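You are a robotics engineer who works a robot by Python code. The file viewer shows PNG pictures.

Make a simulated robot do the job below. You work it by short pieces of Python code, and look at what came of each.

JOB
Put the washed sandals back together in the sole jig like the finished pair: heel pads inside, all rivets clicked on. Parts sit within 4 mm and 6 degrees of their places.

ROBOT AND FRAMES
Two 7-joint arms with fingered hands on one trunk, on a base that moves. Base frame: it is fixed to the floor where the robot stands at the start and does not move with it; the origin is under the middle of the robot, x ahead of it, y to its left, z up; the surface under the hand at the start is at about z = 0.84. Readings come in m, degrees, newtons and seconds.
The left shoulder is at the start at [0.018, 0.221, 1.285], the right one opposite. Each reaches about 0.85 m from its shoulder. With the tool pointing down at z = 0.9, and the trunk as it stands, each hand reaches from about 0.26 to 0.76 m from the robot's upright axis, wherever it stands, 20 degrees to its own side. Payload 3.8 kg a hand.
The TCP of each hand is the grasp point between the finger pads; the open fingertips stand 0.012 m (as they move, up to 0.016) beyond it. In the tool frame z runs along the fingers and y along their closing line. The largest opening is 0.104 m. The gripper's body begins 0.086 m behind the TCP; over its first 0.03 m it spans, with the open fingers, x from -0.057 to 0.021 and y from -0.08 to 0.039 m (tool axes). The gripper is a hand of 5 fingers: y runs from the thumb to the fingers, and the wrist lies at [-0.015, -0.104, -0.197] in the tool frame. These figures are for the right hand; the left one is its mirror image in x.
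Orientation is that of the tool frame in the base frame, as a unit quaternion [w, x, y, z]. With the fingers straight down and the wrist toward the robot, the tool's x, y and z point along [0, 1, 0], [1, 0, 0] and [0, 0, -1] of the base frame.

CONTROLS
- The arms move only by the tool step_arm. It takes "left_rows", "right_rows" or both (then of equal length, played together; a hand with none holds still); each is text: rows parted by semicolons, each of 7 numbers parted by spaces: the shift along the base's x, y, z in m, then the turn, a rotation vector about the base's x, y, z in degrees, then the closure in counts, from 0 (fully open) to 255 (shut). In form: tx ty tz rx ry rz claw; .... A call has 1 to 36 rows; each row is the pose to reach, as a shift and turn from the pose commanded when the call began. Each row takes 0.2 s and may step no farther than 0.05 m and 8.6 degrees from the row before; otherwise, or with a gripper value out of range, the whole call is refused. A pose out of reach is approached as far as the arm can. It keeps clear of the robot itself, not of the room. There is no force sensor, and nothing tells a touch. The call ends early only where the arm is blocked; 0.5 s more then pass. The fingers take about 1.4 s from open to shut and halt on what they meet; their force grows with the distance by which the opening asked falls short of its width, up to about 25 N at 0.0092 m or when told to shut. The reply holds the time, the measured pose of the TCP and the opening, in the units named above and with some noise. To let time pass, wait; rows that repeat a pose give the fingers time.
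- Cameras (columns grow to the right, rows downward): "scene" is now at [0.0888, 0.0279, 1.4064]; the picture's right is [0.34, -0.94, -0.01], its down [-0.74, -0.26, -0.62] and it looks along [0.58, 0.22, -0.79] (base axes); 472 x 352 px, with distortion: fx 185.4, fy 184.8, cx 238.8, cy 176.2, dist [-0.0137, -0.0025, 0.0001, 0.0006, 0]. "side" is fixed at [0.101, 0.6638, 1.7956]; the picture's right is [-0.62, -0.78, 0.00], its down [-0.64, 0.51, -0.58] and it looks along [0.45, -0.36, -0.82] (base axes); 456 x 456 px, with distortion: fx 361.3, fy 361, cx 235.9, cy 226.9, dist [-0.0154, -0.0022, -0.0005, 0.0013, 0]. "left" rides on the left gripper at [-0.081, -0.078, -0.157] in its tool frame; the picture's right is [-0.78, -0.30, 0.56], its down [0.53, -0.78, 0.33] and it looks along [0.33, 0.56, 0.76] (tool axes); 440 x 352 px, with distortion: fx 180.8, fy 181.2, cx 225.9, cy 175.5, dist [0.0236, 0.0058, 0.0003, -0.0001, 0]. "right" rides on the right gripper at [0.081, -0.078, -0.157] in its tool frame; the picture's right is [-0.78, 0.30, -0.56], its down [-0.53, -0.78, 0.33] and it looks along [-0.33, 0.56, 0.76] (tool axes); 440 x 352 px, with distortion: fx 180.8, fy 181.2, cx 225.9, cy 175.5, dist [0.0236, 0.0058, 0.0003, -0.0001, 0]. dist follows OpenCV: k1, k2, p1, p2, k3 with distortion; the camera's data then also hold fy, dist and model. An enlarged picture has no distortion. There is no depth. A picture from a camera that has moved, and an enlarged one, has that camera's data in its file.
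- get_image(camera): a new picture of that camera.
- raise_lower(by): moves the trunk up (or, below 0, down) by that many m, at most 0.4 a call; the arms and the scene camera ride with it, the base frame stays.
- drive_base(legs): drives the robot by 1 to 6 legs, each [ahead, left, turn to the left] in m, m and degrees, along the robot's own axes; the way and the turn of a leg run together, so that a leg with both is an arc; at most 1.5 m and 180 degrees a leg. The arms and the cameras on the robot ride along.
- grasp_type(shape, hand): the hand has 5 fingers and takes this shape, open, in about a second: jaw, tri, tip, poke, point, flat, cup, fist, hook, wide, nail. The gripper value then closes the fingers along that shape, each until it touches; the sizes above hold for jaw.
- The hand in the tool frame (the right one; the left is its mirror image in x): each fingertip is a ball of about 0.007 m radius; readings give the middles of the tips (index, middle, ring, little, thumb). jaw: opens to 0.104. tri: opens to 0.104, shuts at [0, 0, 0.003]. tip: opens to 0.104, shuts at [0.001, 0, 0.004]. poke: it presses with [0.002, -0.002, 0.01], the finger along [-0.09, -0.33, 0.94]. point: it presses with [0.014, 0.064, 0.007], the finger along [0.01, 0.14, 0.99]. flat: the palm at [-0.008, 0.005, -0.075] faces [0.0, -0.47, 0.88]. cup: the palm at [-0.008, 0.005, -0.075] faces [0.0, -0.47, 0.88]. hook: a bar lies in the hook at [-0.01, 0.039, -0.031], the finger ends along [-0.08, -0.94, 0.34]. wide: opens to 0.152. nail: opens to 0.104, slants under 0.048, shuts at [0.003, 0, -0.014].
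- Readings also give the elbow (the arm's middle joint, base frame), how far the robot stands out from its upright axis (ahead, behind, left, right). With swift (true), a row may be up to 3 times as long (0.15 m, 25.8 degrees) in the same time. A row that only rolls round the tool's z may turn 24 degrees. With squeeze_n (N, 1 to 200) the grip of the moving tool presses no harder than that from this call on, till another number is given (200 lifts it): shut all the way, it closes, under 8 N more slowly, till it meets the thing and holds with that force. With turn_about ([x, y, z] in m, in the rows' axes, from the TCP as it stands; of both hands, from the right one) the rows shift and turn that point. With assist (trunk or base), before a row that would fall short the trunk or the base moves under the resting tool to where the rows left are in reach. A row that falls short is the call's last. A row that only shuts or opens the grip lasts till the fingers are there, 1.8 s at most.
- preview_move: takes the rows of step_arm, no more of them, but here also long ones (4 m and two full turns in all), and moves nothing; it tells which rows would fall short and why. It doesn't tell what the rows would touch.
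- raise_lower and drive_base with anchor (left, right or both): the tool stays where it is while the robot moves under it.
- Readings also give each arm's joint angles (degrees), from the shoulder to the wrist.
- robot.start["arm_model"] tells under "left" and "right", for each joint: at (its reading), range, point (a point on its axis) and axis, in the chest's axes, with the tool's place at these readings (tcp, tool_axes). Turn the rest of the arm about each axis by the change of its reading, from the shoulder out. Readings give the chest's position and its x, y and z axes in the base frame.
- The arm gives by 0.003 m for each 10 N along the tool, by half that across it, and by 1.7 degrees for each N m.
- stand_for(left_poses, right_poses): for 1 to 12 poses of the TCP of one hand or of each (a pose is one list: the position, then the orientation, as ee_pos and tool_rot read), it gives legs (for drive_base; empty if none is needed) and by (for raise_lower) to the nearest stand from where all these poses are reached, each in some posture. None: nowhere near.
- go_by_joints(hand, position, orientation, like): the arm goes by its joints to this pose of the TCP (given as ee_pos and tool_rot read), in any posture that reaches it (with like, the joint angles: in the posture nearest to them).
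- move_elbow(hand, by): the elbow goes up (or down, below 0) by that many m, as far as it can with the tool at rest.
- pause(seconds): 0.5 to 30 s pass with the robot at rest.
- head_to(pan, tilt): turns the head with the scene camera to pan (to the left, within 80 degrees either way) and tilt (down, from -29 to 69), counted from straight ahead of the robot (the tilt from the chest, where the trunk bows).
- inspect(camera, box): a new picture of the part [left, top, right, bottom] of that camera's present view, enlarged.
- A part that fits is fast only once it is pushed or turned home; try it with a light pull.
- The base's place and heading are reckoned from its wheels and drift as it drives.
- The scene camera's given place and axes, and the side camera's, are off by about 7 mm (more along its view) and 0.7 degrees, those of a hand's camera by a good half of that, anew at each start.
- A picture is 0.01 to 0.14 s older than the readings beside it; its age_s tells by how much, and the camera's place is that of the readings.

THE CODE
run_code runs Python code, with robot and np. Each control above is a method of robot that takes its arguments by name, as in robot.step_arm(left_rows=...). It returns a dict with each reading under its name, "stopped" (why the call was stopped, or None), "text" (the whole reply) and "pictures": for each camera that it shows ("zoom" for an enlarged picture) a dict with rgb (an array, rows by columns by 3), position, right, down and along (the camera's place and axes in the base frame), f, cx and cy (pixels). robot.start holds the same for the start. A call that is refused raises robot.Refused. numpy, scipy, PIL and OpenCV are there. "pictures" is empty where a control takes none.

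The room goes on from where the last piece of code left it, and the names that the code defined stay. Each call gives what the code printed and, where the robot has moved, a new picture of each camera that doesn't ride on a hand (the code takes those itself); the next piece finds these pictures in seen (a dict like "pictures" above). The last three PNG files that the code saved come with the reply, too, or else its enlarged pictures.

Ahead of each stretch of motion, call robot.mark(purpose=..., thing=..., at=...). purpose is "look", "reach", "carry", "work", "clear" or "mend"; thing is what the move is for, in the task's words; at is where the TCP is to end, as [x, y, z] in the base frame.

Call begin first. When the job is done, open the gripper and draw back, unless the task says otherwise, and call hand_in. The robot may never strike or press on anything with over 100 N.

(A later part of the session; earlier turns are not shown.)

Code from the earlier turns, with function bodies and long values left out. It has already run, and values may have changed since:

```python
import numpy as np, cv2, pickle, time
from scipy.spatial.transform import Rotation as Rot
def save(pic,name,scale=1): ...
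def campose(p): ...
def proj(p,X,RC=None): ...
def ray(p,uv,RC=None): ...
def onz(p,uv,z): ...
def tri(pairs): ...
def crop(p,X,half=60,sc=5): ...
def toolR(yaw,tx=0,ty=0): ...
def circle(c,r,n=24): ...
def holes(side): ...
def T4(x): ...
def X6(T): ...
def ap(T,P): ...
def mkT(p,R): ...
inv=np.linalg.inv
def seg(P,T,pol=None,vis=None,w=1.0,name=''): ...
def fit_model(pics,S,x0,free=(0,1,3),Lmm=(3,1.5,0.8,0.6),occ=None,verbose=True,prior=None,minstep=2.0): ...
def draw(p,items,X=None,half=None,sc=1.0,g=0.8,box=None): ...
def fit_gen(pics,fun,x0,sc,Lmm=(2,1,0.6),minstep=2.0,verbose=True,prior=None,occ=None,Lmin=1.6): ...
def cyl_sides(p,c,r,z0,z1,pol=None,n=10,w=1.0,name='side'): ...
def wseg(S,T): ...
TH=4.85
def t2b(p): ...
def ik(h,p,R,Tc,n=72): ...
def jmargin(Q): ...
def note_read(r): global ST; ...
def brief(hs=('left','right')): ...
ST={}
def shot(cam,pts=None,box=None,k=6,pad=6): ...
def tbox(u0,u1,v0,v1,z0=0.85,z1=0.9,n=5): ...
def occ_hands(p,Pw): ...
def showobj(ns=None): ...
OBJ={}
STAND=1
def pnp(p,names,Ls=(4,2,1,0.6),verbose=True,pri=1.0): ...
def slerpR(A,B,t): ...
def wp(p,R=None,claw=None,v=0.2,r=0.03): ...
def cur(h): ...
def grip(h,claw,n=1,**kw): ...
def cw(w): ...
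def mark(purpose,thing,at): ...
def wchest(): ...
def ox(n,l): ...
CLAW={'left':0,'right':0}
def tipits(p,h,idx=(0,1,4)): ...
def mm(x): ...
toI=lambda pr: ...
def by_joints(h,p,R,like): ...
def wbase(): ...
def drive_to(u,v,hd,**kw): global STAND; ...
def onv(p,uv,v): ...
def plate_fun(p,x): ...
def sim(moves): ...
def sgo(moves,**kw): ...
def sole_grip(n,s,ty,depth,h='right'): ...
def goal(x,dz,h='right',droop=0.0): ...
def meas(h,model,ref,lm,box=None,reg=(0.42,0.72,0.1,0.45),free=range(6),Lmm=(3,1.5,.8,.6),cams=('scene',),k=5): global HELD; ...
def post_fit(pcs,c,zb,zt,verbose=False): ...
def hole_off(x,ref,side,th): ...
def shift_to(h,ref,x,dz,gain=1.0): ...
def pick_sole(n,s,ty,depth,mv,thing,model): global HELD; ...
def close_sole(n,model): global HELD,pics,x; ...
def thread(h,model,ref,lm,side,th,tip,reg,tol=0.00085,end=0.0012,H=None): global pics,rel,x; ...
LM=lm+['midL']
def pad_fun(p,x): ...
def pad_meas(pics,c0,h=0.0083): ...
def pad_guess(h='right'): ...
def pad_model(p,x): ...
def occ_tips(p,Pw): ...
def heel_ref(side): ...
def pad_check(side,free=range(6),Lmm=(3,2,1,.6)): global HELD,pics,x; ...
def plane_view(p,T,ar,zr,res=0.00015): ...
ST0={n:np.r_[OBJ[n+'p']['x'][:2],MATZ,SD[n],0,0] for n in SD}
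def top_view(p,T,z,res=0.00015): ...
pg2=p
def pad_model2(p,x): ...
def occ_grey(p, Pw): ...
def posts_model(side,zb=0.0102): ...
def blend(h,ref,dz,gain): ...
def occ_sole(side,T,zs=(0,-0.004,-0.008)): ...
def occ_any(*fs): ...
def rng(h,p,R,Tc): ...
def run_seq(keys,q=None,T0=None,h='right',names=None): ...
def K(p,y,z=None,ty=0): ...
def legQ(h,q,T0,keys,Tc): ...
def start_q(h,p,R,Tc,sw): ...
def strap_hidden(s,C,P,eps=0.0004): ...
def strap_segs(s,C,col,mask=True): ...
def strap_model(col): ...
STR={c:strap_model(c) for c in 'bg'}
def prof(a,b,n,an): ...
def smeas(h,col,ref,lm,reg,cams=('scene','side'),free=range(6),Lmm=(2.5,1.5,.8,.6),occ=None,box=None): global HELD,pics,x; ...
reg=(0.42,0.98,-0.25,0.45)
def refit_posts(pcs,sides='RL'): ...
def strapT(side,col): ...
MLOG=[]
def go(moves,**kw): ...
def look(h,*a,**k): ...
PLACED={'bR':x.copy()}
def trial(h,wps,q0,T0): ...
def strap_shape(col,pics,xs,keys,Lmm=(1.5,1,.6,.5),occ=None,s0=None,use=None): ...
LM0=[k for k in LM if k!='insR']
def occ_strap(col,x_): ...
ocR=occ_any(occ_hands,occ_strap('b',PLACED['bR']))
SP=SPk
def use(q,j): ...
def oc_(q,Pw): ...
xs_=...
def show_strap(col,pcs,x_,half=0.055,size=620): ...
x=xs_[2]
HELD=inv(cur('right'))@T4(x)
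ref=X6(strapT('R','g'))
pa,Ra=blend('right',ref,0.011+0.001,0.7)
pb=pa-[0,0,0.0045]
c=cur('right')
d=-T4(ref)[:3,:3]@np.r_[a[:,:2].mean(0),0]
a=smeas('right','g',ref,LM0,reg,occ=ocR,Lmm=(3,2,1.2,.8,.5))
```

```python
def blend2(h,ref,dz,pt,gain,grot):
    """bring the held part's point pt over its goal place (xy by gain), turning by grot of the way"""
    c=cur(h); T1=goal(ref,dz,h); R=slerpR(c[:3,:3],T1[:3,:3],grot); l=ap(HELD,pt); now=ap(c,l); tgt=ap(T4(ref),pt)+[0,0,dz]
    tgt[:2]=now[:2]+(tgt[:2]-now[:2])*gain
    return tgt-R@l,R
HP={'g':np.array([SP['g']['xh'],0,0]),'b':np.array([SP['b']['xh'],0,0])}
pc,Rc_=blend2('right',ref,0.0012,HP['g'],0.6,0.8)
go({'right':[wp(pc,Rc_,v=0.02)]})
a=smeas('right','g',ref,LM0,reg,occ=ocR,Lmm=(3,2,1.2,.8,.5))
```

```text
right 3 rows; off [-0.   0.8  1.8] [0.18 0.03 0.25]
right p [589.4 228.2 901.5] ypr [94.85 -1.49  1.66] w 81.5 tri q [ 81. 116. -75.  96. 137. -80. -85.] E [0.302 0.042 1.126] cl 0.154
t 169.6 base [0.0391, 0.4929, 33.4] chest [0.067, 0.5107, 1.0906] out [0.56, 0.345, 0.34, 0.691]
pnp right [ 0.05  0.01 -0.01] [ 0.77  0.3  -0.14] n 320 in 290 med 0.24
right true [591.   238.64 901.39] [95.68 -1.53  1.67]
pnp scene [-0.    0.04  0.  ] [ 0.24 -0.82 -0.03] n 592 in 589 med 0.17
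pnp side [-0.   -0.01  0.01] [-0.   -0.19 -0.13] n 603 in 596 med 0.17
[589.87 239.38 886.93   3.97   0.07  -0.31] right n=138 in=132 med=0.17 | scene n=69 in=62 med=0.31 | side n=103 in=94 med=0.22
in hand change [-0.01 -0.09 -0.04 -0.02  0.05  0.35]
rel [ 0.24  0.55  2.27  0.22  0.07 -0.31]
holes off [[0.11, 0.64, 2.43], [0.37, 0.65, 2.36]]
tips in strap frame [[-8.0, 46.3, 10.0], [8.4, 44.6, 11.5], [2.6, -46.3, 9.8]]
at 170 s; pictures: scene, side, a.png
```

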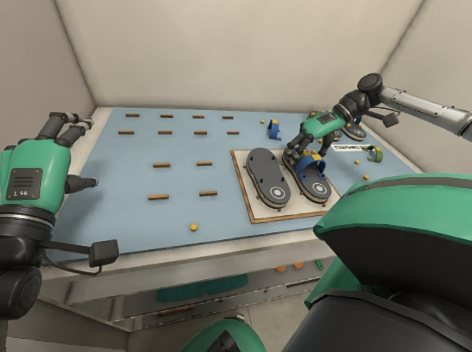

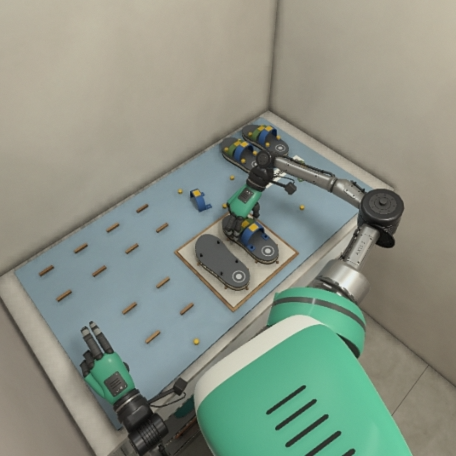

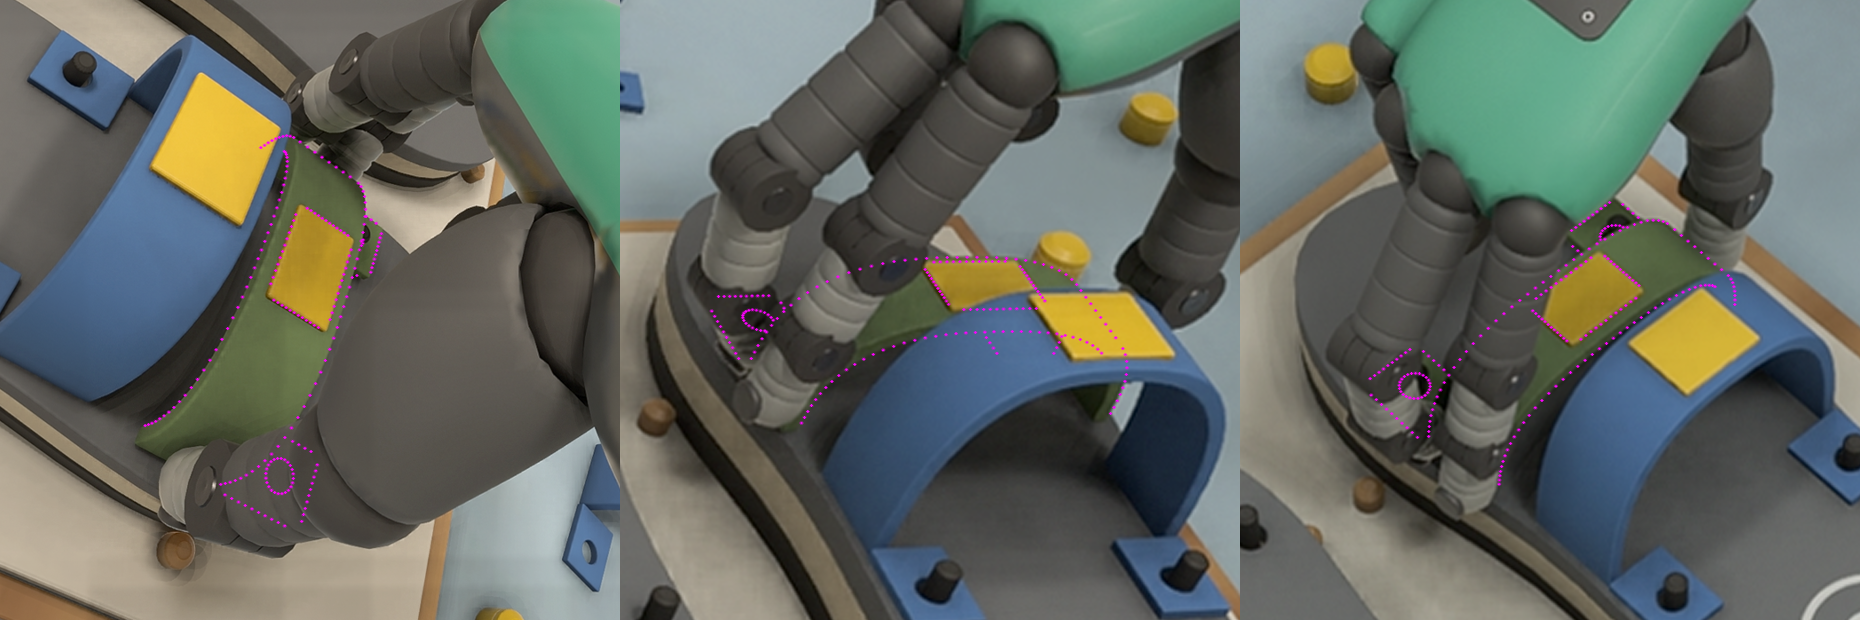

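```python
c=cur('right')
go({'right':[wp(c[:3,3]-[0,0,0.002],c[:3,:3],v=0.015)]})
mark('clear','green strap',cur('right')[:3,3])
grip('right',cw(0.102))
p=look('right',LM0,box=[30,20,380,340]); ps=shot('scene',tbox(*reg),k=6); pnp(ps,LM0); pz=shot('side',tbox(*reg),k=6); pnp(pz,LM0)
x=fit_model([p,ps,pz],STR['g'],x-[0,0,0.002,0,0,0],free=range(6),occ=ocR,Lmm=(2,1.2,.8,.5)); print(mm(X6(inv(T4(ref))@T4(x))))
PLACED['gR']=x.copy()
save(show_strap('g',[p,ps,pz],x,0.07),'a.png')
# how the arm's errors behave from move to move
for m in MLOG:
    if m['true'] is not None:
        e=m['true'][:3,3]-m['rows'][-1][0]; print(len(m['rows']),'cmd',((m['rows'][-1][0]-m['start'][0])*1000).round(1),'err',(e*1000).round(2),Rot.from_matrix(m['true'][:3,:3]@m['rows'][-1][1].T).as_rotvec(degrees=True).round(2),'dq',(m['q1']-m['q0']).round(1))
```

```text
right 2 rows; off [ 0.  -0.8  0.9] [-0.07 -0.04 -0.08]
right p [589.5 227.4 900.4] ypr [94.77 -1.42  1.63] w 81.5 tri q [ 81. 116. -76.  97. 137. -80. -85.] E [0.302 0.042 1.126] cl 0.153
t 170.1 base [0.0391, 0.4929, 33.4] chest [0.0667, 0.5107, 1.0907] out [0.56, 0.345, 0.34, 0.69]
right w 96.2 [[7.0, 57.6, 3.0], [-8.1, 57.6, 4.1], [-25.3, -7.9, -57.3], [-36.0, -9.0, -62.0], [0.1, -57.7, 1.4]]
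pnp right [0.07 0.02 0.06] [-0.05  1.6  -0.43] n 309 in 281 med 0.25
right true [591.51 239.42 898.3 ] [95.71 -1.54  1.68]
pnp scene [-0.    0.04 -0.  ] [ 0.25 -0.77 -0.06] n 589 in 584 med 0.18
pnp side [-0.   -0.01  0.01] [-0.   -0.2  -0.13] n 605 in 597 med 0.16
[589.95 238.69 885.44   3.53   0.01   0.14] right n=135 in=126 med=0.16 | scene n=72 in=64 med=0.40 | side n=121 in=104 med=0.60
[ 0.28 -0.14  0.77 -0.22  0.01  0.14]
5 cmd [ 0.9  0.9 -6.2] err [ 0.17 -0.38  1.37] [ 0.49 -0.02 -0.1 ] dq [ 0.2 -0.3 -1.  -0.3  0.2  0.6 -0.7]
4 cmd [ 0.1  0.5 -8.9] err [ 0.27  1.38 -0.56] [-0.25  0.14  0.01] dq [-0.3 -0.5 -1.1  0.3 -0.7  1.3 -0.3]
30 cmd [ -40.9 -425.1  -14.1] err [-2.27 -0.43  0.3 ] [ 0.07  0.33 -0.15] dq [-68.4   8.2 -14.8 -26.6   0.5  51.4 146.7]
5 cmd [  1.6   0.1 -22.4] err [-0.41 -0.52 -0.15] [-0.02 -0.15  0.39] dq [-0.7 -2.5 -0.5  0.1 -0.9  3.4  1.4]
31 cmd [ 77.  425.7  56. ] err [ 1.57 -0.07 -0.36] [ 0.35  0.16 -0.1 ] dq [  67.   -13.4   21.6   16.6    1.1  -60.9 -146.9]
5 cmd [-0.9  0.8 -8.1] err [-0.28 -0.27  0.68] [-0.18 -0.06 -0.17] dq [ 0.2  0.5 -1.3  1.1 -0.3  1.6 -1.4]
6 cmd [-0.   0.3 -7.2] err [-0.28 -0.96  0.57] [-0.   -0.36 -0.1 ] dq [ 0.1  0.3 -1.2  0.3  0.   1.2 -1.1]
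2 cmd [-0.6  1.1  0. ] err [-0.26  0.29 -1.13] [-0.17  0.05 -0.06] dq [-0.1  0.2 -0.1  0.6 -0.2  0.4  0.3]
3 cmd [ 1.  -0.1 -5.8] err [0.44 0.61 1.39] [0.14 0.03 0.27] dq [-0.7 -2.4  0.  -2.8  0.7 -2.2  0.4]
2 cmd [ 0.  0. -2.] err [ 0.51  0.78 -1.09] [0.01 0.01 0.03] dq [-0.1  0.  -0.2  0.1  0.   0.3 -0.1]
at 172 s; pictures: scene, side, a.png
```

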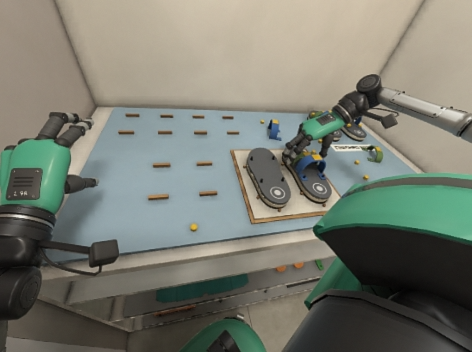

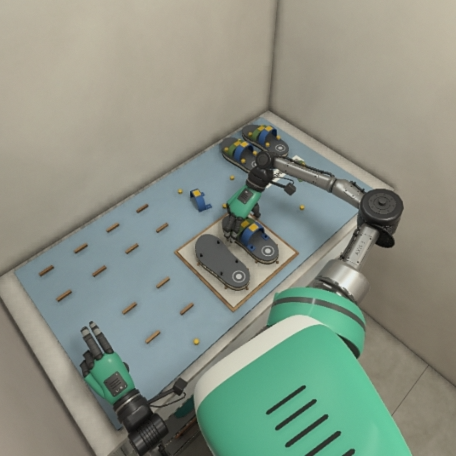

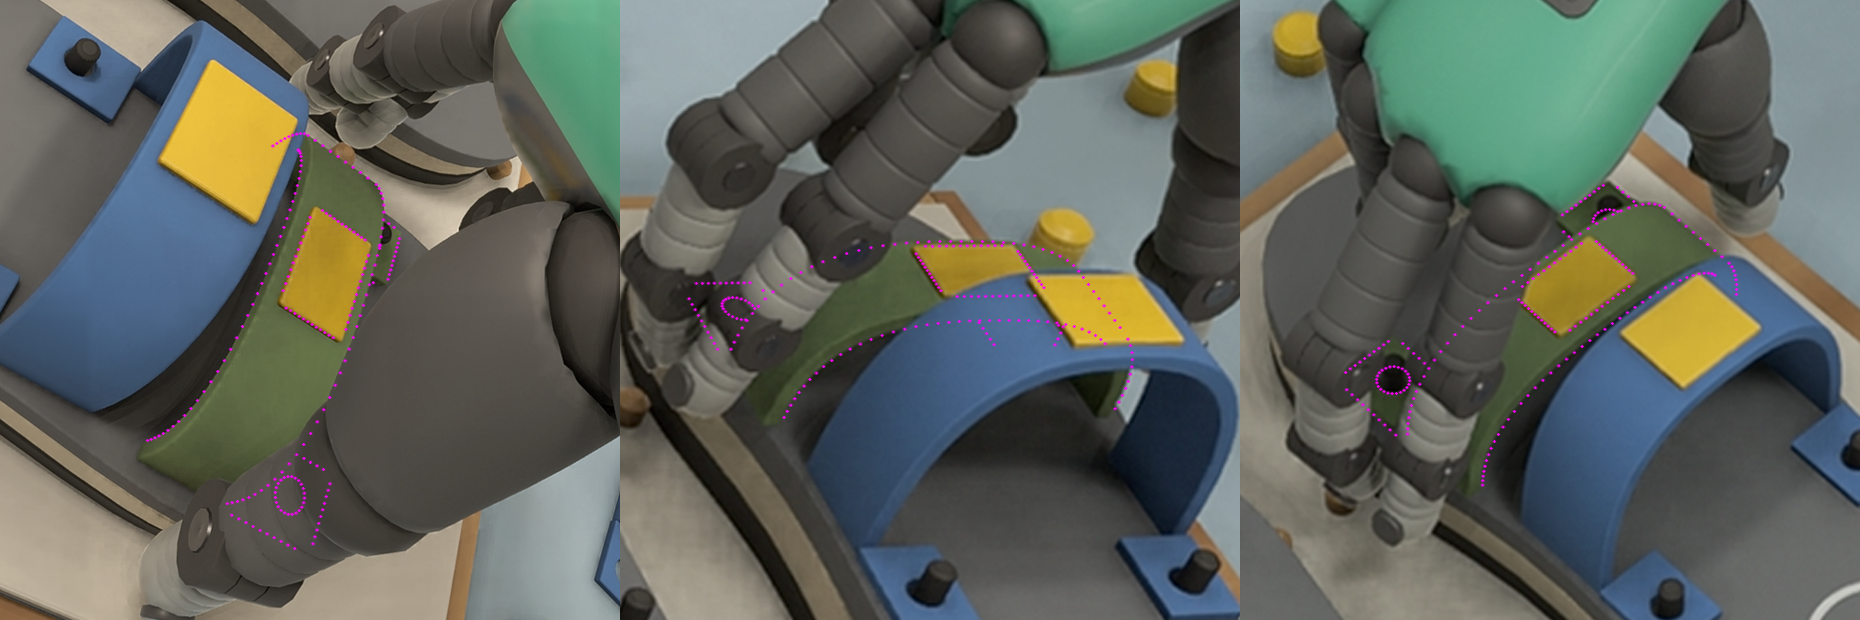

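```python
c=cur('right')
mark('clear','green strap',np.r_[c[:2,3],0.965])
sgo({'right':[wp(np.r_[c[:2,3]+t2b([0.003,0,0])[:2],0.965],c[:3,:3],v=0.12)]})
note_read(robot.grasp_type(shape='tip',hand='right')); CLAW['right']=0; brief(('right',)); print(np.array(ST['right_fingertips'])*1000)
p=look('right',LM0,box=[30,20,440,352]); ps=shot('scene',tbox(0.42,0.98,-0.25,0.6,0.85,1.05),k=6); pnp(ps,LM0); pz=shot('side',tbox(0.42,0.98,-0.25,0.6,0.85,1.0),k=6); pnp(pz,LM0)
X=cur('right')[:3,3]+[0,0,0.02]
save(np.hstack([draw(ps,tipits(ps,'right',range(5)),X=X,half=260,sc=1.6),draw(pz,tipits(pz,'right',range(5)),X=X,half=260,sc=1.6)]),'a.png')
save(draw(p,tipits(p,'right',range(5)),sc=0.6),'b.png')
```

```text
sim right 5 rows q [ 82. 115. -66.  94. 137. -89. -79.] sw 82 cl min 0.154 end 0.198 jm min 26 end 26 d 0.468
right 5 rows; off [ 1.2 -1.3 -0.9] [-0.06  0.04 -0.1 ]
right p [594.9 226.6 964.4] ypr [94.83 -1.4   1.69] w 95.8 tri q [ 81. 115. -65.  94. 137. -89. -79.] E [0.307 0.041 1.127] cl 0.199
t 173.3 base [0.0391, 0.4929, 33.4] chest [0.0671, 0.5108, 1.0906] out [0.56, 0.345, 0.34, 0.693]
right p [594.8 226.7 964.2] ypr [94.86 -1.41  1.72] w 97.3 tip q [ 81. 115. -66.  94. 137. -89. -79.] E [0.307 0.041 1.127] cl 0.200
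t 174.2 base [0.0391, 0.4929, 33.4] chest [0.0671, 0.5108, 1.0906] out [0.56, 0.345, 0.34, 0.692]
[[ -0.1  58.    1.6]
 [ -8.5  -2.8 -41.9]
 [-25.4  -7.  -56.2]
 [-36.   -9.  -62. ]
 [  0.3 -58.8   1.3]]
pnp right [0.09 0.04 0.  ] [ 0.44  0.9  -0.41] n 389 in 374 med 0.32
right true [596.05 237.97 963.92] [95.69 -1.5   1.71]
pnp scene [-0.01  0.01  0.  ] [ 0.11 -0.96  0.28] n 643 in 640 med 0.18
pnp side [-0.01  0.    0.02] [ 0.33 -0.22 -0.18] n 568 in 562 med 0.15
at 180 s; pictures: scene, side, a.png, b.png
```

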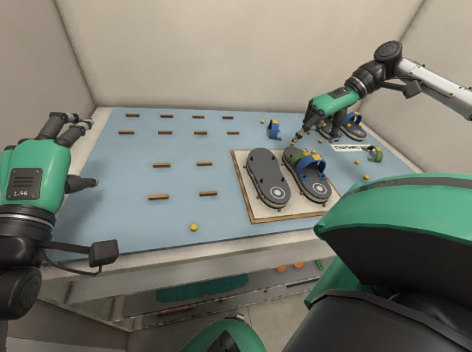

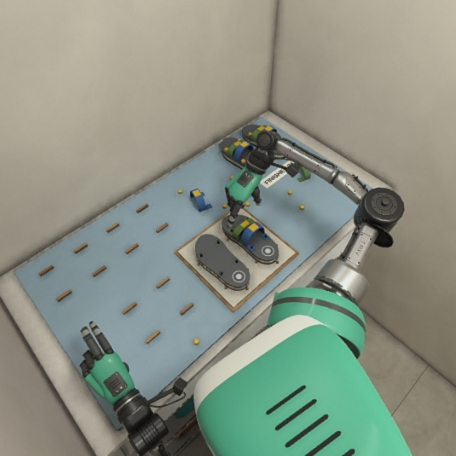

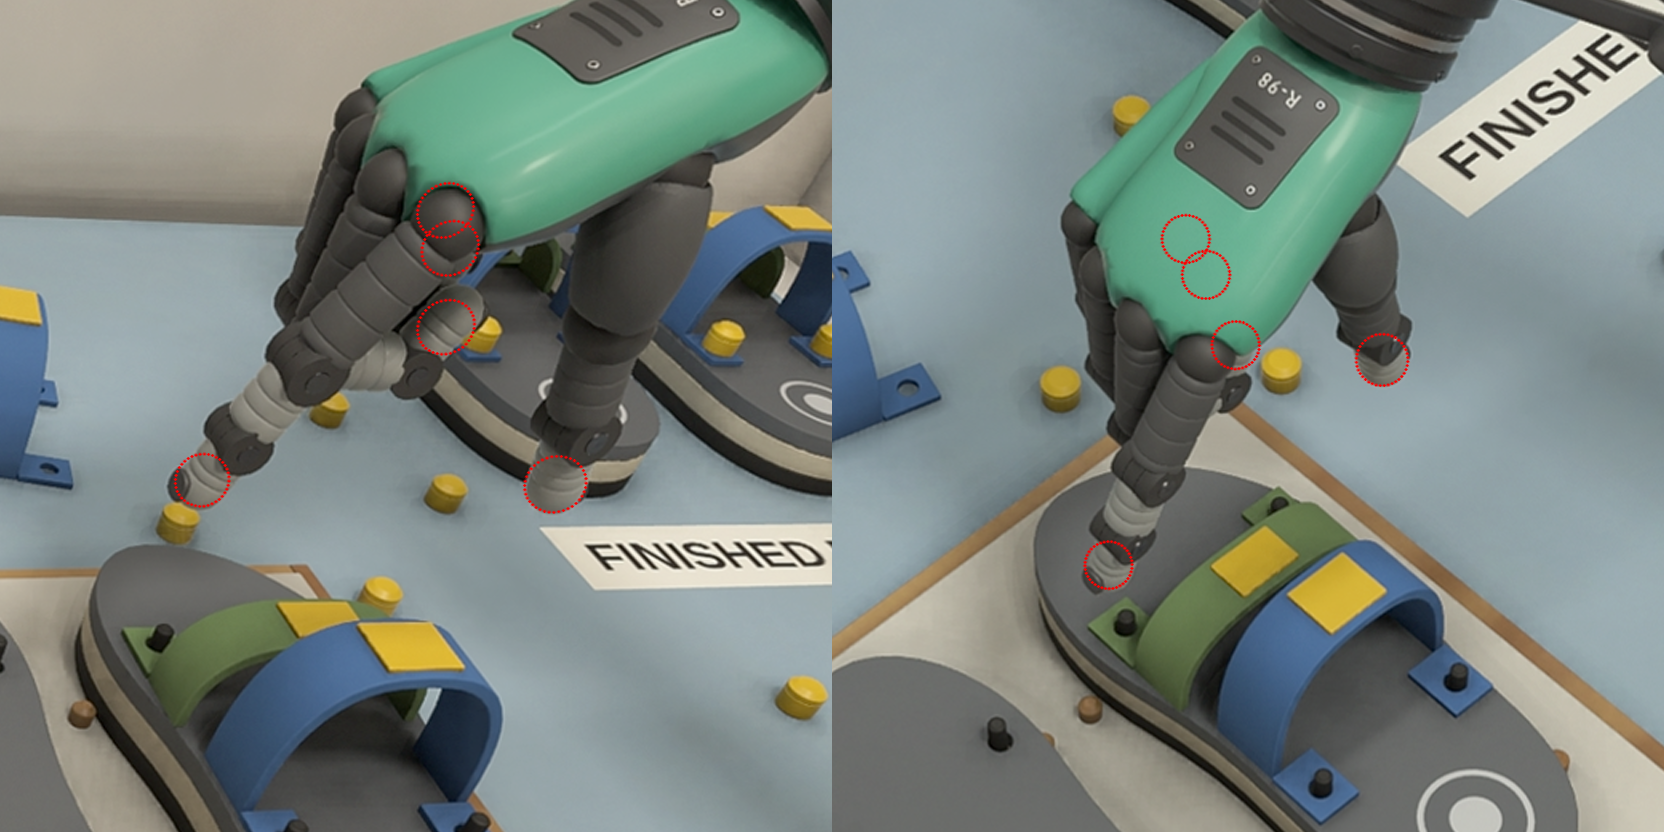

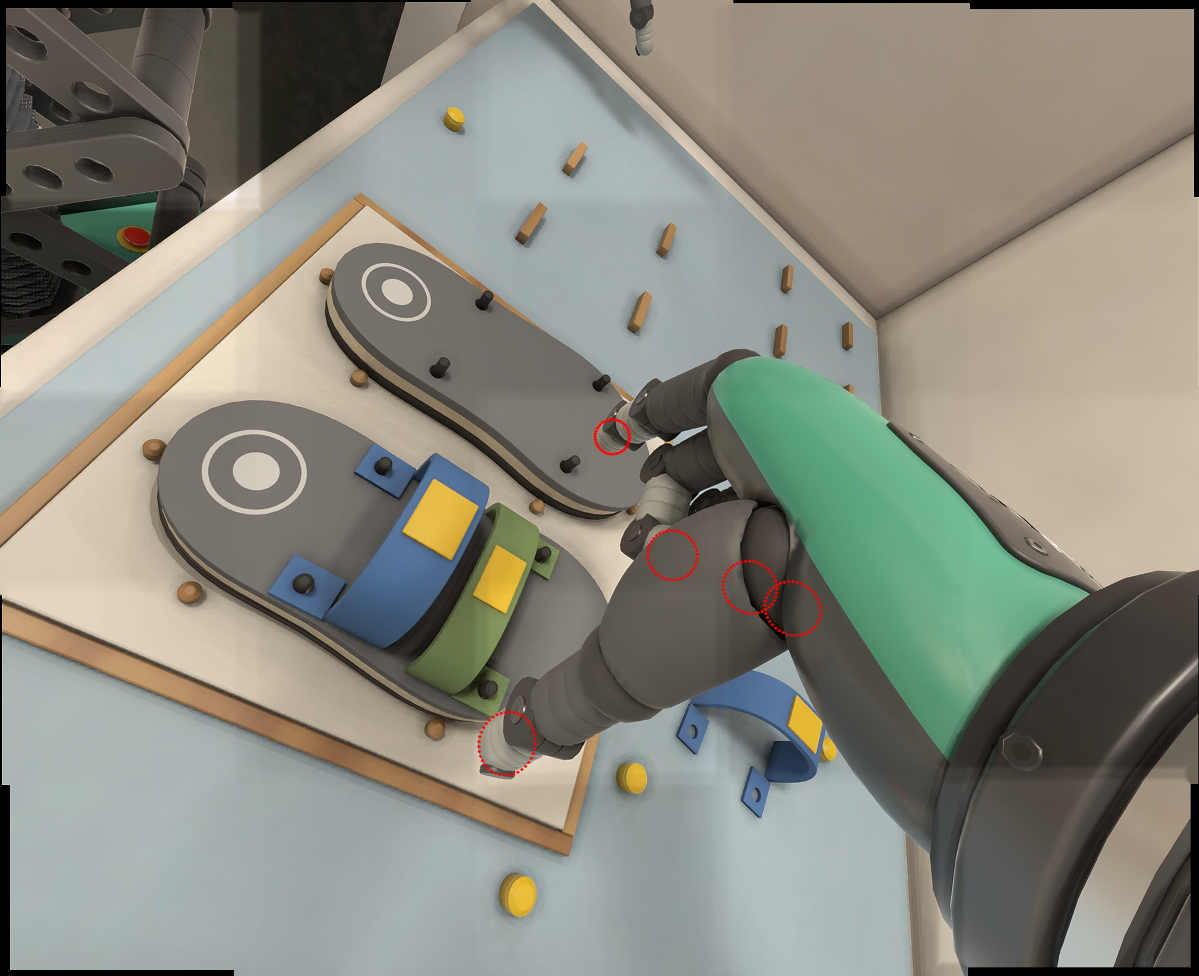

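```python
brief(); print(STAND,CLAW,LM)
X=cur('right')[:3,3]+[0,0,0.02]
S_=lambda uv:proj(ps,X)-260+np.array(uv)/1.6; Z_=lambda uv:proj(pz,X)-260+(np.array(uv)-[832,0])/1.6; R_=lambda uv:np.array(uv)/0.6
Ti=inv(cur('right'))
for nm,prs in (('mid DIP',[(ps,S_((418,377))),(p,R_((636,537))),(pz,Z_((1238,390)))]),('idx PIP',[(ps,S_((316,380))),(p,R_((646,393))),(pz,Z_((1165,482)))]),('thumb IP',[(ps,S_((596,440))),(p,R_((521,708)))])):
    print(nm,(ap(Ti,tri(prs))*1000).round(1))
C_,d_=ray(p,R_((655,465))); C_,d_=ap(Ti,C_),Ti[:3,:3]@d_; print('mid PIP',((C_+d_*(-0.004-C_[0])/d_[0])*1000).round(1))
def riv_model(p_,x_):
    T=T4(x_); C=ap(inv(T),campose(p_)[1]); pp={'Rc':np.eye(3),'Cc':C,'position':C}
    return cyl_sides(pp,(0,0),RV['r'],0.0015,RV['h']-RV['ch']-0.001,[-1,-.5,1],n=8)+[seg(*circle([0,0,0.0003],RV['r'],40),pol=[-1,-.5,1],vis='front',name='bot'),seg(*circle([0,0,RV['h']-RV['ch']],RV['r'],40),pol=[-1,-.5,1],vis='back',name='top')]
RV=dict(r=0.00675,h=0.012,ch=0.002)
print({k:mm(OBJ[k]['x']) for k in OBJ if k[0]=='r' and k[1].isdigit()})
pc_=shot('right',ox('r4',[0,0,0]),k=6,pad=25)
ims=[]
for q,n in((pc_,'r4'),(ps,'r2'),(ps,'r4'),(pz,'r4')):
    X_=OBJ[n]['x'][:3]-[0,0,0.005]; h_=int(0.014*q['f']/np.linalg.norm(q['Cc']-X_)); ims.append(cv2.resize(crop(q,X_,h_,4),(440,440),interpolation=cv2.INTER_CUBIC))
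X_=ap(T4(ST0['g1']),[0,0,0]); save(np.hstack(ims),'a.png'); save(pg2,'b.png',0.7)
```

```text
left p [504.8 729.  974.9] ypr [  1.19 -62.09  -0.25] w 95.3 tri q [ 18.   8. -32. 129.  -2. -30.  11.] E [0.073 0.761 0.792] cl -0.016
right p [594.8 226.7 964.2] ypr [94.86 -1.41  1.72] w 97.3 tip q [ 81. 115. -66.  94. 137. -89. -79.] E [0.307 0.041 1.127] cl 0.200
t 174.2 base [0.0391, 0.4929, 33.4] chest [0.0671, 0.5108, 1.0906] out [0.56, 0.345, 0.34, 0.692]
2 {'left': 22, 'right': 0} ['b1p', 'g1p', 'f1p', 'f2p', 'logoF1', 'logoF2', 'label', 'plate', 'insR', 'insL']
mid DIP [ -2.6   2.7 -30.4]
idx PIP [ 13.2  47.3 -37.9]
thumb IP [ 10.4 -52.9 -19.7]
mid PIP [ -4.   33.  -28.3]
{'r1': array([407.73, 550.44, 862.31,   0.  ,   0.  ,   0.  ]), 'r2': array([558.48,  17.58, 862.66,   0.  ,   0.  ,   0.  ]), 'r3': array([632.41,   2.87, 862.57,   0.  ,   0.  ,   0.  ]), 'r4': array([682.36, 150.26, 862.54,   0.  ,   0.  ,   0.  ]), 'r5': array([723.77, 215.51, 862.51,   0.  ,   0.  ,   0.  ]), 'r6': array([752.15,  89.67, 862.37,   0.  ,   0.  ,   0.  ]), 'r7': array([810.15, 116.46, 862.37,   0.  ,   0.  ,   0.  ]), 'r8': array([871.19, 296.42, 862.4 ,   0.  ,   0.  ,   0.  ])}
at 182 s; pictures: a.png, b.png
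```

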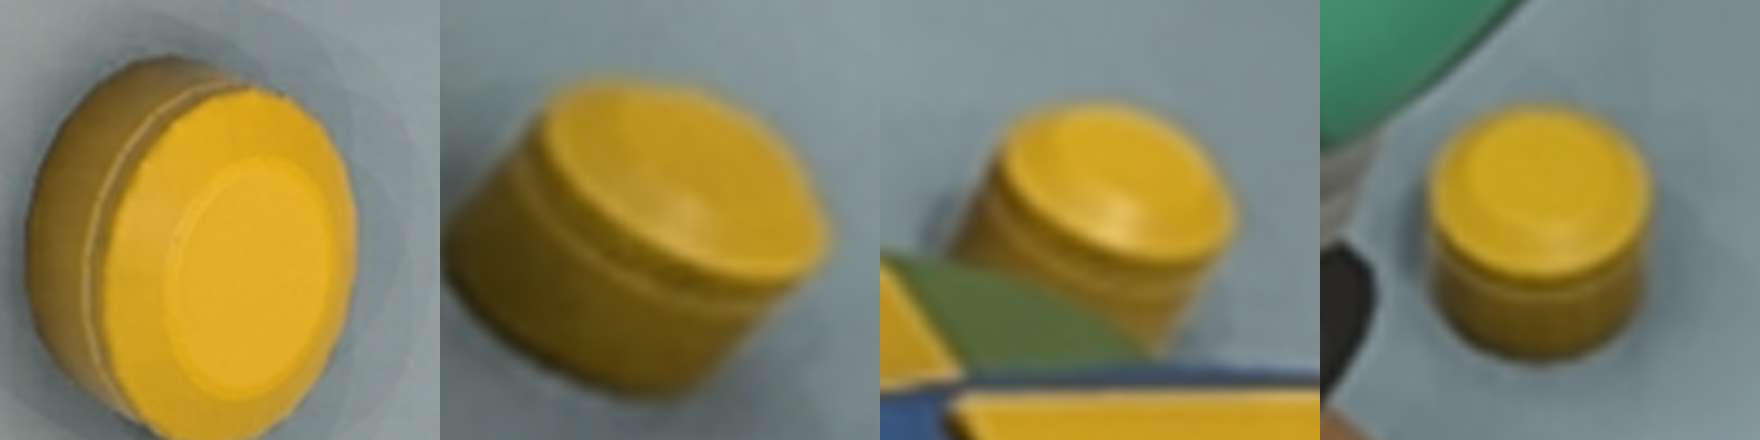

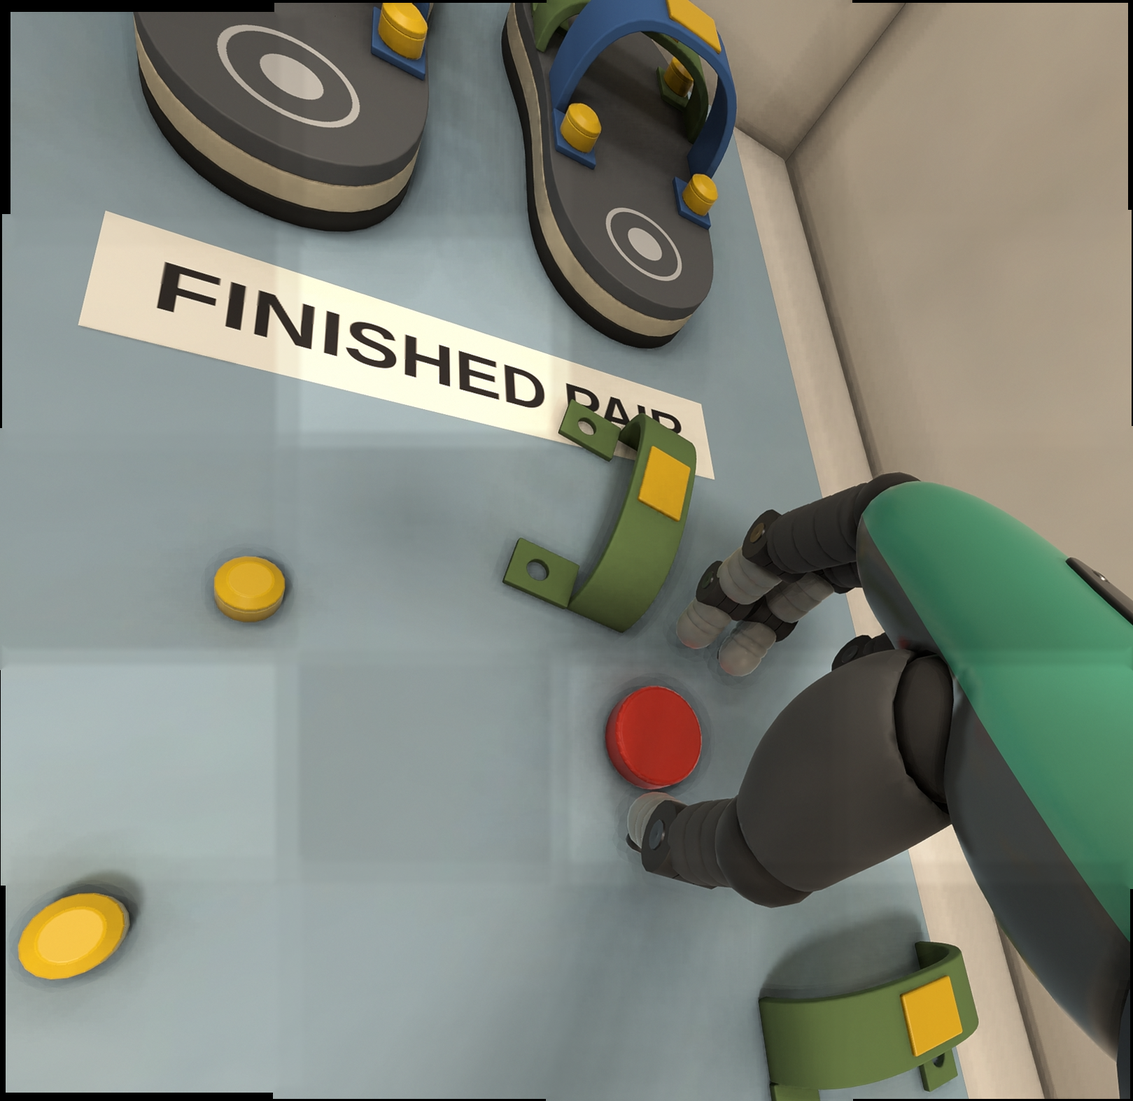

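```python
code=r'''
RV=dict(r=0.0066,rc=0.00675,zc=0.0098,rt=0.0042,h=0.0113)
YEL=[-1,-.5,1]
def riv_segs(s,C,pol=YEL):
    pp={'Rc':np.eye(3),'Cc':C,'position':C}
    return cyl_sides(pp,(0,0),s['r'],0.0012,0.0065,pol,n=8)+[seg(*circle([0,0,0.0002],s['r'],40),pol=pol,vis='front',w=.7,name='bot'),
        seg(*circle([0,0,s['zc']],s['rc'],40),pol=pol,vis='back',name='top'),seg(*circle([0,0,s['zc']],s['rc'],40),pol=[-1,-1,-.2],vis='front',w=.7,name='topf')]
def riv_model(p,x):
    C=ap(inv(T4(x)),campose(p)[1]); S=riv_segs(RV,C); el=np.arctan2(C[2],np.hypot(C[0],C[1]))
    if el<np.arctan2(RV['h']-RV['zc'],RV['rc']-RV['rt'])+0.03:
        # low view: the flat top stands over the cap's far edge
        d=C[:2]/np.linalg.norm(C[:2]); t=S[3]; m=(t['P'][:,:2]@d)>-0.5*RV['rc']; S[3]=dict(t,P=t['P'][m],T=t['T'][m])
    return S
def show_riv(pcs,x_,half=0.02,size=480,extra=()):
    X=ap(T4(x_),[0,0,0.004]); out=[]
    for q in pcs:
        h_=half*q['f']/np.linalg.norm(q['Cc']-X); C=campose(q)[1]; its=[]
        for s in riv_model(q,x_):
            Pw=ap(T4(x_),s['P']); m=np.ones(len(Pw),bool)
            if s['vis']: d=(np.cross(s['T'],[0,0,1])*(ap(inv(T4(x_)),C)-s['P'])).sum(1); m=d>0 if s['vis']=='front' else d<0
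            its.append((Pw[m],(255,0,255)))
        out.append(cv2.resize(draw(q,its+list(extra),X=X,half=h_,sc=size/2/h_),(size,size)))
    return np.hstack(out)
'''
open('/workdir/lib14.py','w').write(code); exec(code)
def sees(q,X): 
    uv=proj(q,X); return 25<uv[0]<q['rgb'].shape[1]-25 and 25<uv[1]<q['rgb'].shape[0]-25 and ((X-q['Cc'])@q['Rc'][:,2])>0.02
ps2=shot('scene',tbox(0.42,0.98,-0.25,0.6,0.85,0.93),k=6); pnp(ps2,LM0); pz2=shot('side',tbox(0.42,0.98,-0.25,0.6,0.85,0.93),k=6); pnp(pz2,LM0)
obs={'r2':[pg2,ps2],'r3':[pg2,ps2],'r4':[p,pz2],'r5':[p,ps2,pz2],'r1':[p,ps2,pz2]}
names_=list(obs); keys=['r','rc','zc']
def fun(q,y):
    s=dict(RV); s.update(zip(keys,y[:3])); out=[]
    for j,n in enumerate(names_):
        o=y[3+3*j:6+3*j]; S=riv_segs(s,campose(q)[1]-o); on=any(q is a_ for a_ in obs[n])
        out+=wseg([dict(a_,m=np.full(len(a_['P']),on)) for a_ in S],mkT(o,np.eye(3)))
    return out
y0=np.r_[[RV[k] for k in keys],np.ravel([np.r_[OBJ[n]['x'][:2],0.8511] for n in names_])]
y=fit_gen([pg2,p,ps2,pz2],fun,y0,[1e-3]*len(y0),Lmm=(1.5,1,.6),occ=occ_hands)
RV.update(zip(keys,y[:3])); print(RV)
save(np.vstack([show_riv([pg2,ps2],np.r_[y[6:9],0,0,0],0.014),show_riv([p,pz2],np.r_[y[9:12],0,0,0],0.014)]),'a.png')
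```

```text
pnp scene [-0.01  0.03 -0.01] [ 0.17 -0.83  0.13] n 644 in 638 med 0.19
pnp side [-0.01 -0.01  0.01] [ 0.09 -0.35 -0.06] n 568 in 561 med 0.18
[  6.61   6.87   8.58 558.88  17.55 851.63 632.81   2.89 851.69 682.53 150.26 851.33 724.03 215.33 851.41 407.97 549.72 851.47] right 62/106 0.41 | right 137/143 0.18 | scene 262/271 0.27 | side 189/196 0.26
{'r': np.float64(0.0066105206928024195), 'rc': np.float64(0.006874764797056208), 'zc': np.float64(0.00857523548845329), 'rt': 0.0042, 'h': 0.0113}
at 187 s; pictures: a.png
```

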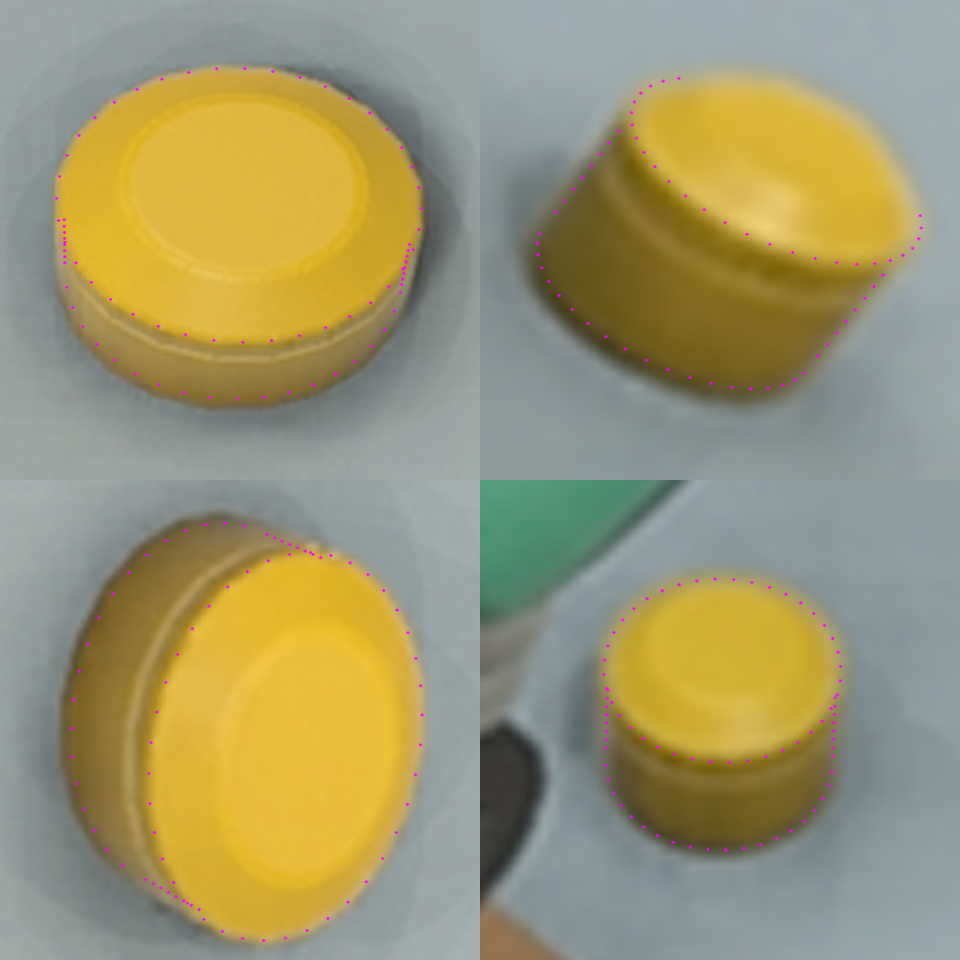

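```python
YEL=[0,0.25,1]
code=open('/workdir/lib14.py').read().replace("YEL=[-1,-.5,1]","YEL=[-.15,0.15,1]"); open('/workdir/lib14.py','w').write(code); exec(code)
RV.update(r=0.0068,rc=0.0069,zc=0.0093)
y0=np.r_[[RV[k] for k in keys],np.ravel([np.r_[y[3+3*j:5+3*j],0.851] for j in range(len(names_))])]
y=fit_gen([pg2,p,ps2,pz2],fun,y0,[1e-3]*len(y0),Lmm=(1,.7,.5),occ=occ_hands)
RV.update(zip(keys,y[:3])); print(RV)
RIV={n:np.r_[y[3+3*j:6+3*j],0,0,0] for j,n in enumerate(names_)}
for n in('r6','r7','r8'):
    x0=np.r_[OBJ[n]['x'][:2],0.851,0,0,0]; RIV[n]=fit_model([ps2,pz2],riv_model,x0,free=(0,1,2),occ=occ_hands,Lmm=(1.5,1,.6),prior=[.01,.01,.0005,1,1,1])
# the finished pair's rear rivets, seen in the close picture
showobj(['logoF1','logoF2','f1p','f2p'])
FR=[]
for uv in((581,128),(701,193),(403,30)):
    x0=np.r_[onz(pg2,np.array(uv)/0.7,0.8855)[:2],0.8798,0,0,0]
    FR.append(fit_model([pg2,ps2,pz2],riv_model,x0,free=(0,1,2),occ=occ_hands,Lmm=(2.5,1.5,1,.6)))
save(np.vstack([np.hstack([show_riv([pg2,ps2],RIV['r3'],0.014,400),show_riv([p,pz2],RIV['r4'],0.014,400)]),np.hstack([show_riv([pg2,ps2],FR[0],0.018,400),show_riv([pg2,pz2],FR[2],0.018,400)])]),'a.png')
```

```text
[  6.74   6.78   9.12 558.85  17.61 851.02 632.78   2.95 850.98 682.25 150.29 851.16 723.92 215.5  850.98 407.93 549.74 850.83] right 74/105 0.39 | right 142/143 0.17 | scene 270/271 0.16 | side 197/198 0.21
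{'r': np.float64(0.00674142586517091), 'rc': np.float64(0.006784783159211246), 'zc': np.float64(0.00911986274651518), 'rt': 0.0042, 'h': 0.0113}
[752.51  89.45 850.8    0.     0.     0.  ] scene n=58 in=58 med=0.11
[809.68 116.91 851.37   0.     0.     0.  ] scene n=47 in=44 med=0.11 | side n=5 in=5 med=0.13
[871.37 296.38 850.71   0.     0.     0.  ] scene n=59 in=58 med=0.12 | side n=72 in=72 med=0.15
logoF1 [791.68  18.93 877.61  -0.  ]
logoF2 [ 802.26 -104.56  877.62   -0.  ]
f1p [856.15  25.1  929.79  95.04]
f2p [866.87 -99.32 929.78  95.28]
[839.95 -72.5  879.51   0.     0.     0.  ] right n=58 in=48 med=0.33 | scene n=32 in=29 med=0.23
[ 843.65 -130.98  880.21    0.      0.      0.  ] right n=59 in=50 med=0.18 | scene n=61 in=51 med=0.34
[836.78  -6.46 878.13   0.     0.     0.  ] right n=56 in=56 med=0.21
at 187 s; pictures: a.png
```

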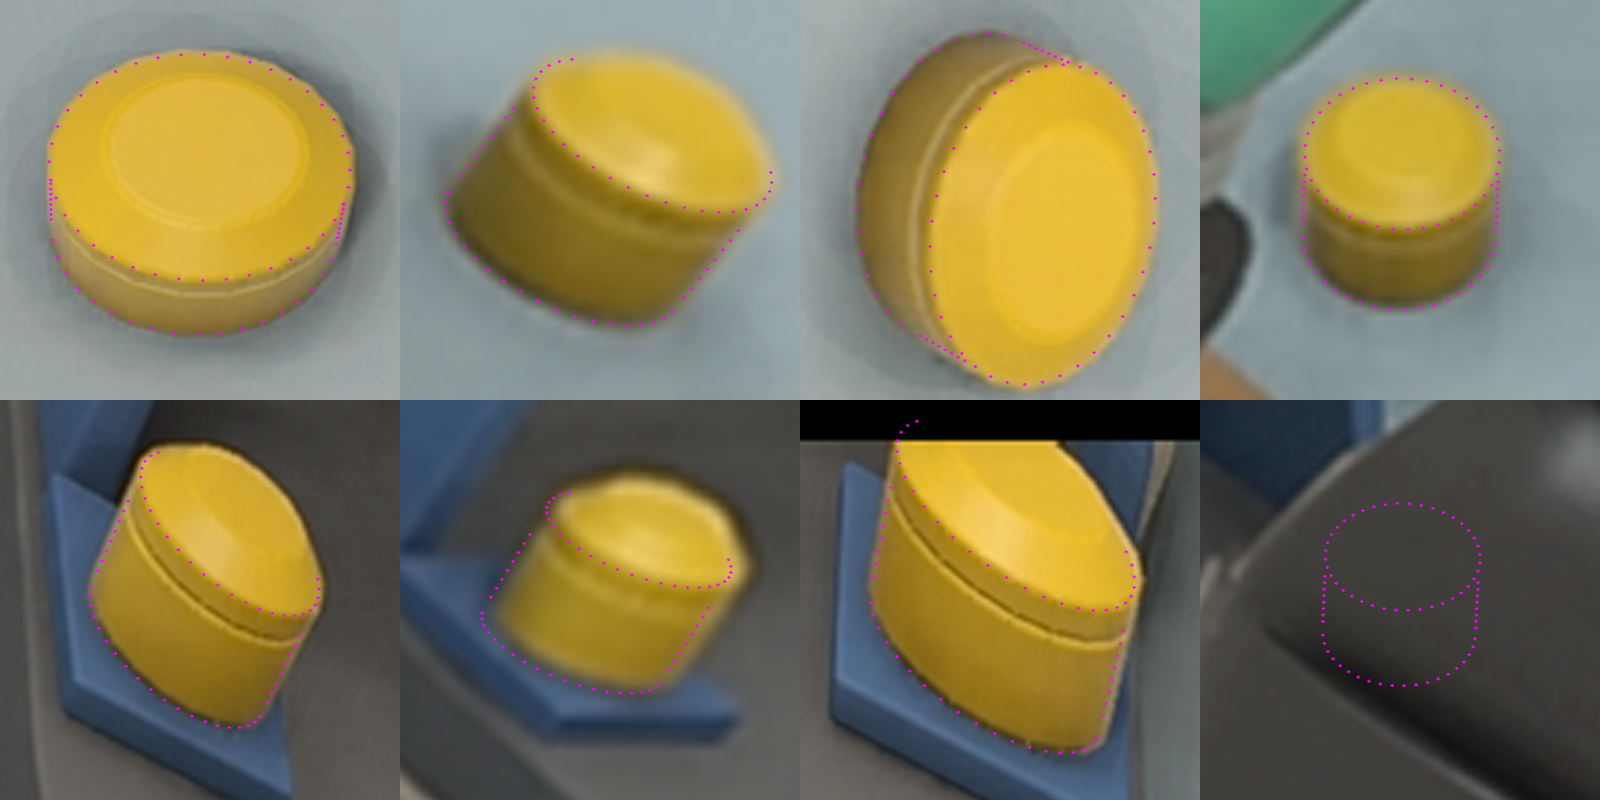

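```python
code=open('/workdir/lib14.py').read().replace("YEL=[-.15,0.15,1]","YEL=[-.45,0,1]").replace("s['rc'],40),pol=pol,vis='back'","s['rc'],40),pol=[-1,-.3,1],vis='back'").replace("RV=dict(r=0.0066,rc=0.00675,zc=0.0098,rt=0.0042,h=0.0113)","RV=dict(r=0.00674,rc=0.00679,zc=0.0091,rt=0.0042,h=0.0112)")
open('/workdir/lib14.py','w').write(code); exec(code)
def postxy(side,i): return ox('out'+side,[*holes(side)[i],0.021])   # where a clicked rivet's foot stands
def riv_grip(n,R,hz=0.0082,h='right'): return RIV[n][:3]+[0,0,hz]-R@[0.0005*(1 if h=='right' else -1),0,0.0037]
q0=np.array(ST['right_joint angles']); c=cur('right')
for n,ty in(('r2',10),('r3',10),('r4',10),('r6',-35),('r7',-35)):
    for yaw in(40,55,70,85):
        Rg=toolR(TH+yaw,-1.5,ty); g=riv_grip(n,Rg)
        w=[wp(t2b([0.6,0.08,0.955]),slerpR(c[:3,:3],Rg,0.5),v=0.2,r=0.04),wp(g+[0,0,0.03],Rg,v=0.15,r=0.01),wp(g,Rg)]
        Q,e,cl=trial('right',w,q0,c); print(n,yaw,'d %.3f'%ik('right',g,Rg,wchest(),4)[1],Q[-1].round(),'jm %.0f/%.0f e %.4f cl %.3f'%(jmargin(Q).min(),jmargin(Q[-1]),e,cl))
for i,ty in((0,-35),(1,-35),(2,10),(3,10)):
    Rg=toolR(TH+90,-1.5,ty); Q,e,cl=trial('right',[wp(postxy('R',i)+[0,0,0.012],Rg)],q0,c); print(i,Q[-1].round(),jmargin(Q[-1]).round(),round(cl,3))
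```

```text
r2 40 d 0.538 [ 87. 128. -95.  72. 146. -74. -76.] jm 18/18 e 0.0000 cl 0.108
r2 55 d 0.561 [ 86. 121. -95.  63. 146. -86. -89.] jm 18/18 e 0.0000 cl 0.109
r2 70 d 0.579 [  84.  114.  -93.   54.  144.  -96. -101.] jm 16/19 e 0.0000 cl 0.111
r2 85 d 0.591 [  80.  108.  -90.   48.  140. -105. -113.] jm 8/10 e 0.0000 cl 0.114
r3 40 d 0.593 [ 85. 110. -93.  47. 149. -81. -79.] jm 15/15 e 0.0000 cl 0.108
r3 55 d 0.618 [ 80.  97. -91.  26. 149. -97. -95.] jm 15/15 e 0.0000 cl 0.100
r3 70 d 0.638 [ -66.  147.  -44.    2.  164. -111. -163.] jm 0/0 e 0.3034 cl 0.079
r3 85 d 0.652 [ -66.  -23. -147.    2. -164. -115.  172.] jm 0/0 e 1.1151 cl 0.130
r4 40 d 0.525 [ 78. 112. -83.  76. 142. -61. -59.] jm 22/22 e 0.0000 cl 0.109
r4 55 d 0.554 [ 77. 105. -80.  65. 142. -74. -72.] jm 22/22 e 0.0000 cl 0.108
r4 70 d 0.579 [ 75.  97. -75.  54. 139. -88. -84.] jm 21/25 e 0.0000 cl 0.109
r4 85 d 0.600 [  74.   88.  -67.   42.  129. -102.  -96.] jm 11/13 e 0.0000 cl 0.110
r6 40 d 0.470 [ 73. 118. -84.  93. 107. -19. -53.] jm 12/29 e 0.0000 cl 0.049
r6 55 d 0.498 [ 93. 117. -94.  85. 127. -34. -90.] jm 14/30 e 0.0000 cl 0.049
r6 70 d 0.533 [ 100.  113.  -98.   73.  139.  -50. -113.] jm 17/25 e 0.0000 cl 0.049
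r6 85 d 0.571 [ 100.  105.  -99.   58.  148.  -67. -131.] jm 16/16 e 0.0000 cl 0.049
r7 40 d 0.504 [ 69. 107. -76.  83. 101. -23. -47.] jm 12/40 e 0.0000 cl 0.050
r7 55 d 0.529 [ 88. 106. -89.  75. 127. -33. -88.] jm 15/37 e 0.0000 cl 0.050
r7 70 d 0.562 [  94.  101.  -94.   62.  142.  -49. -113.] jm 17/22 e 0.0000 cl 0.050
r7 85 d 0.599 [  92.   92.  -93.   43.  151.  -68. -132.] jm 13/13 e 0.0000 cl 0.050
0 [  99.  147.  -92.  134.  131.  -51. -107.] 0.0 0.105
1 [ 101.  147.  -93.  124.  134.  -60. -115.] 0.0 0.106
2 [ 77. 105. -70.  89. 136. -85. -76.] 28.0 0.145
3 [ 77. 106. -72.  79. 137. -92. -85.] 23.0 0.146
at 187 s; pictures: none, as the robot has not moved
```

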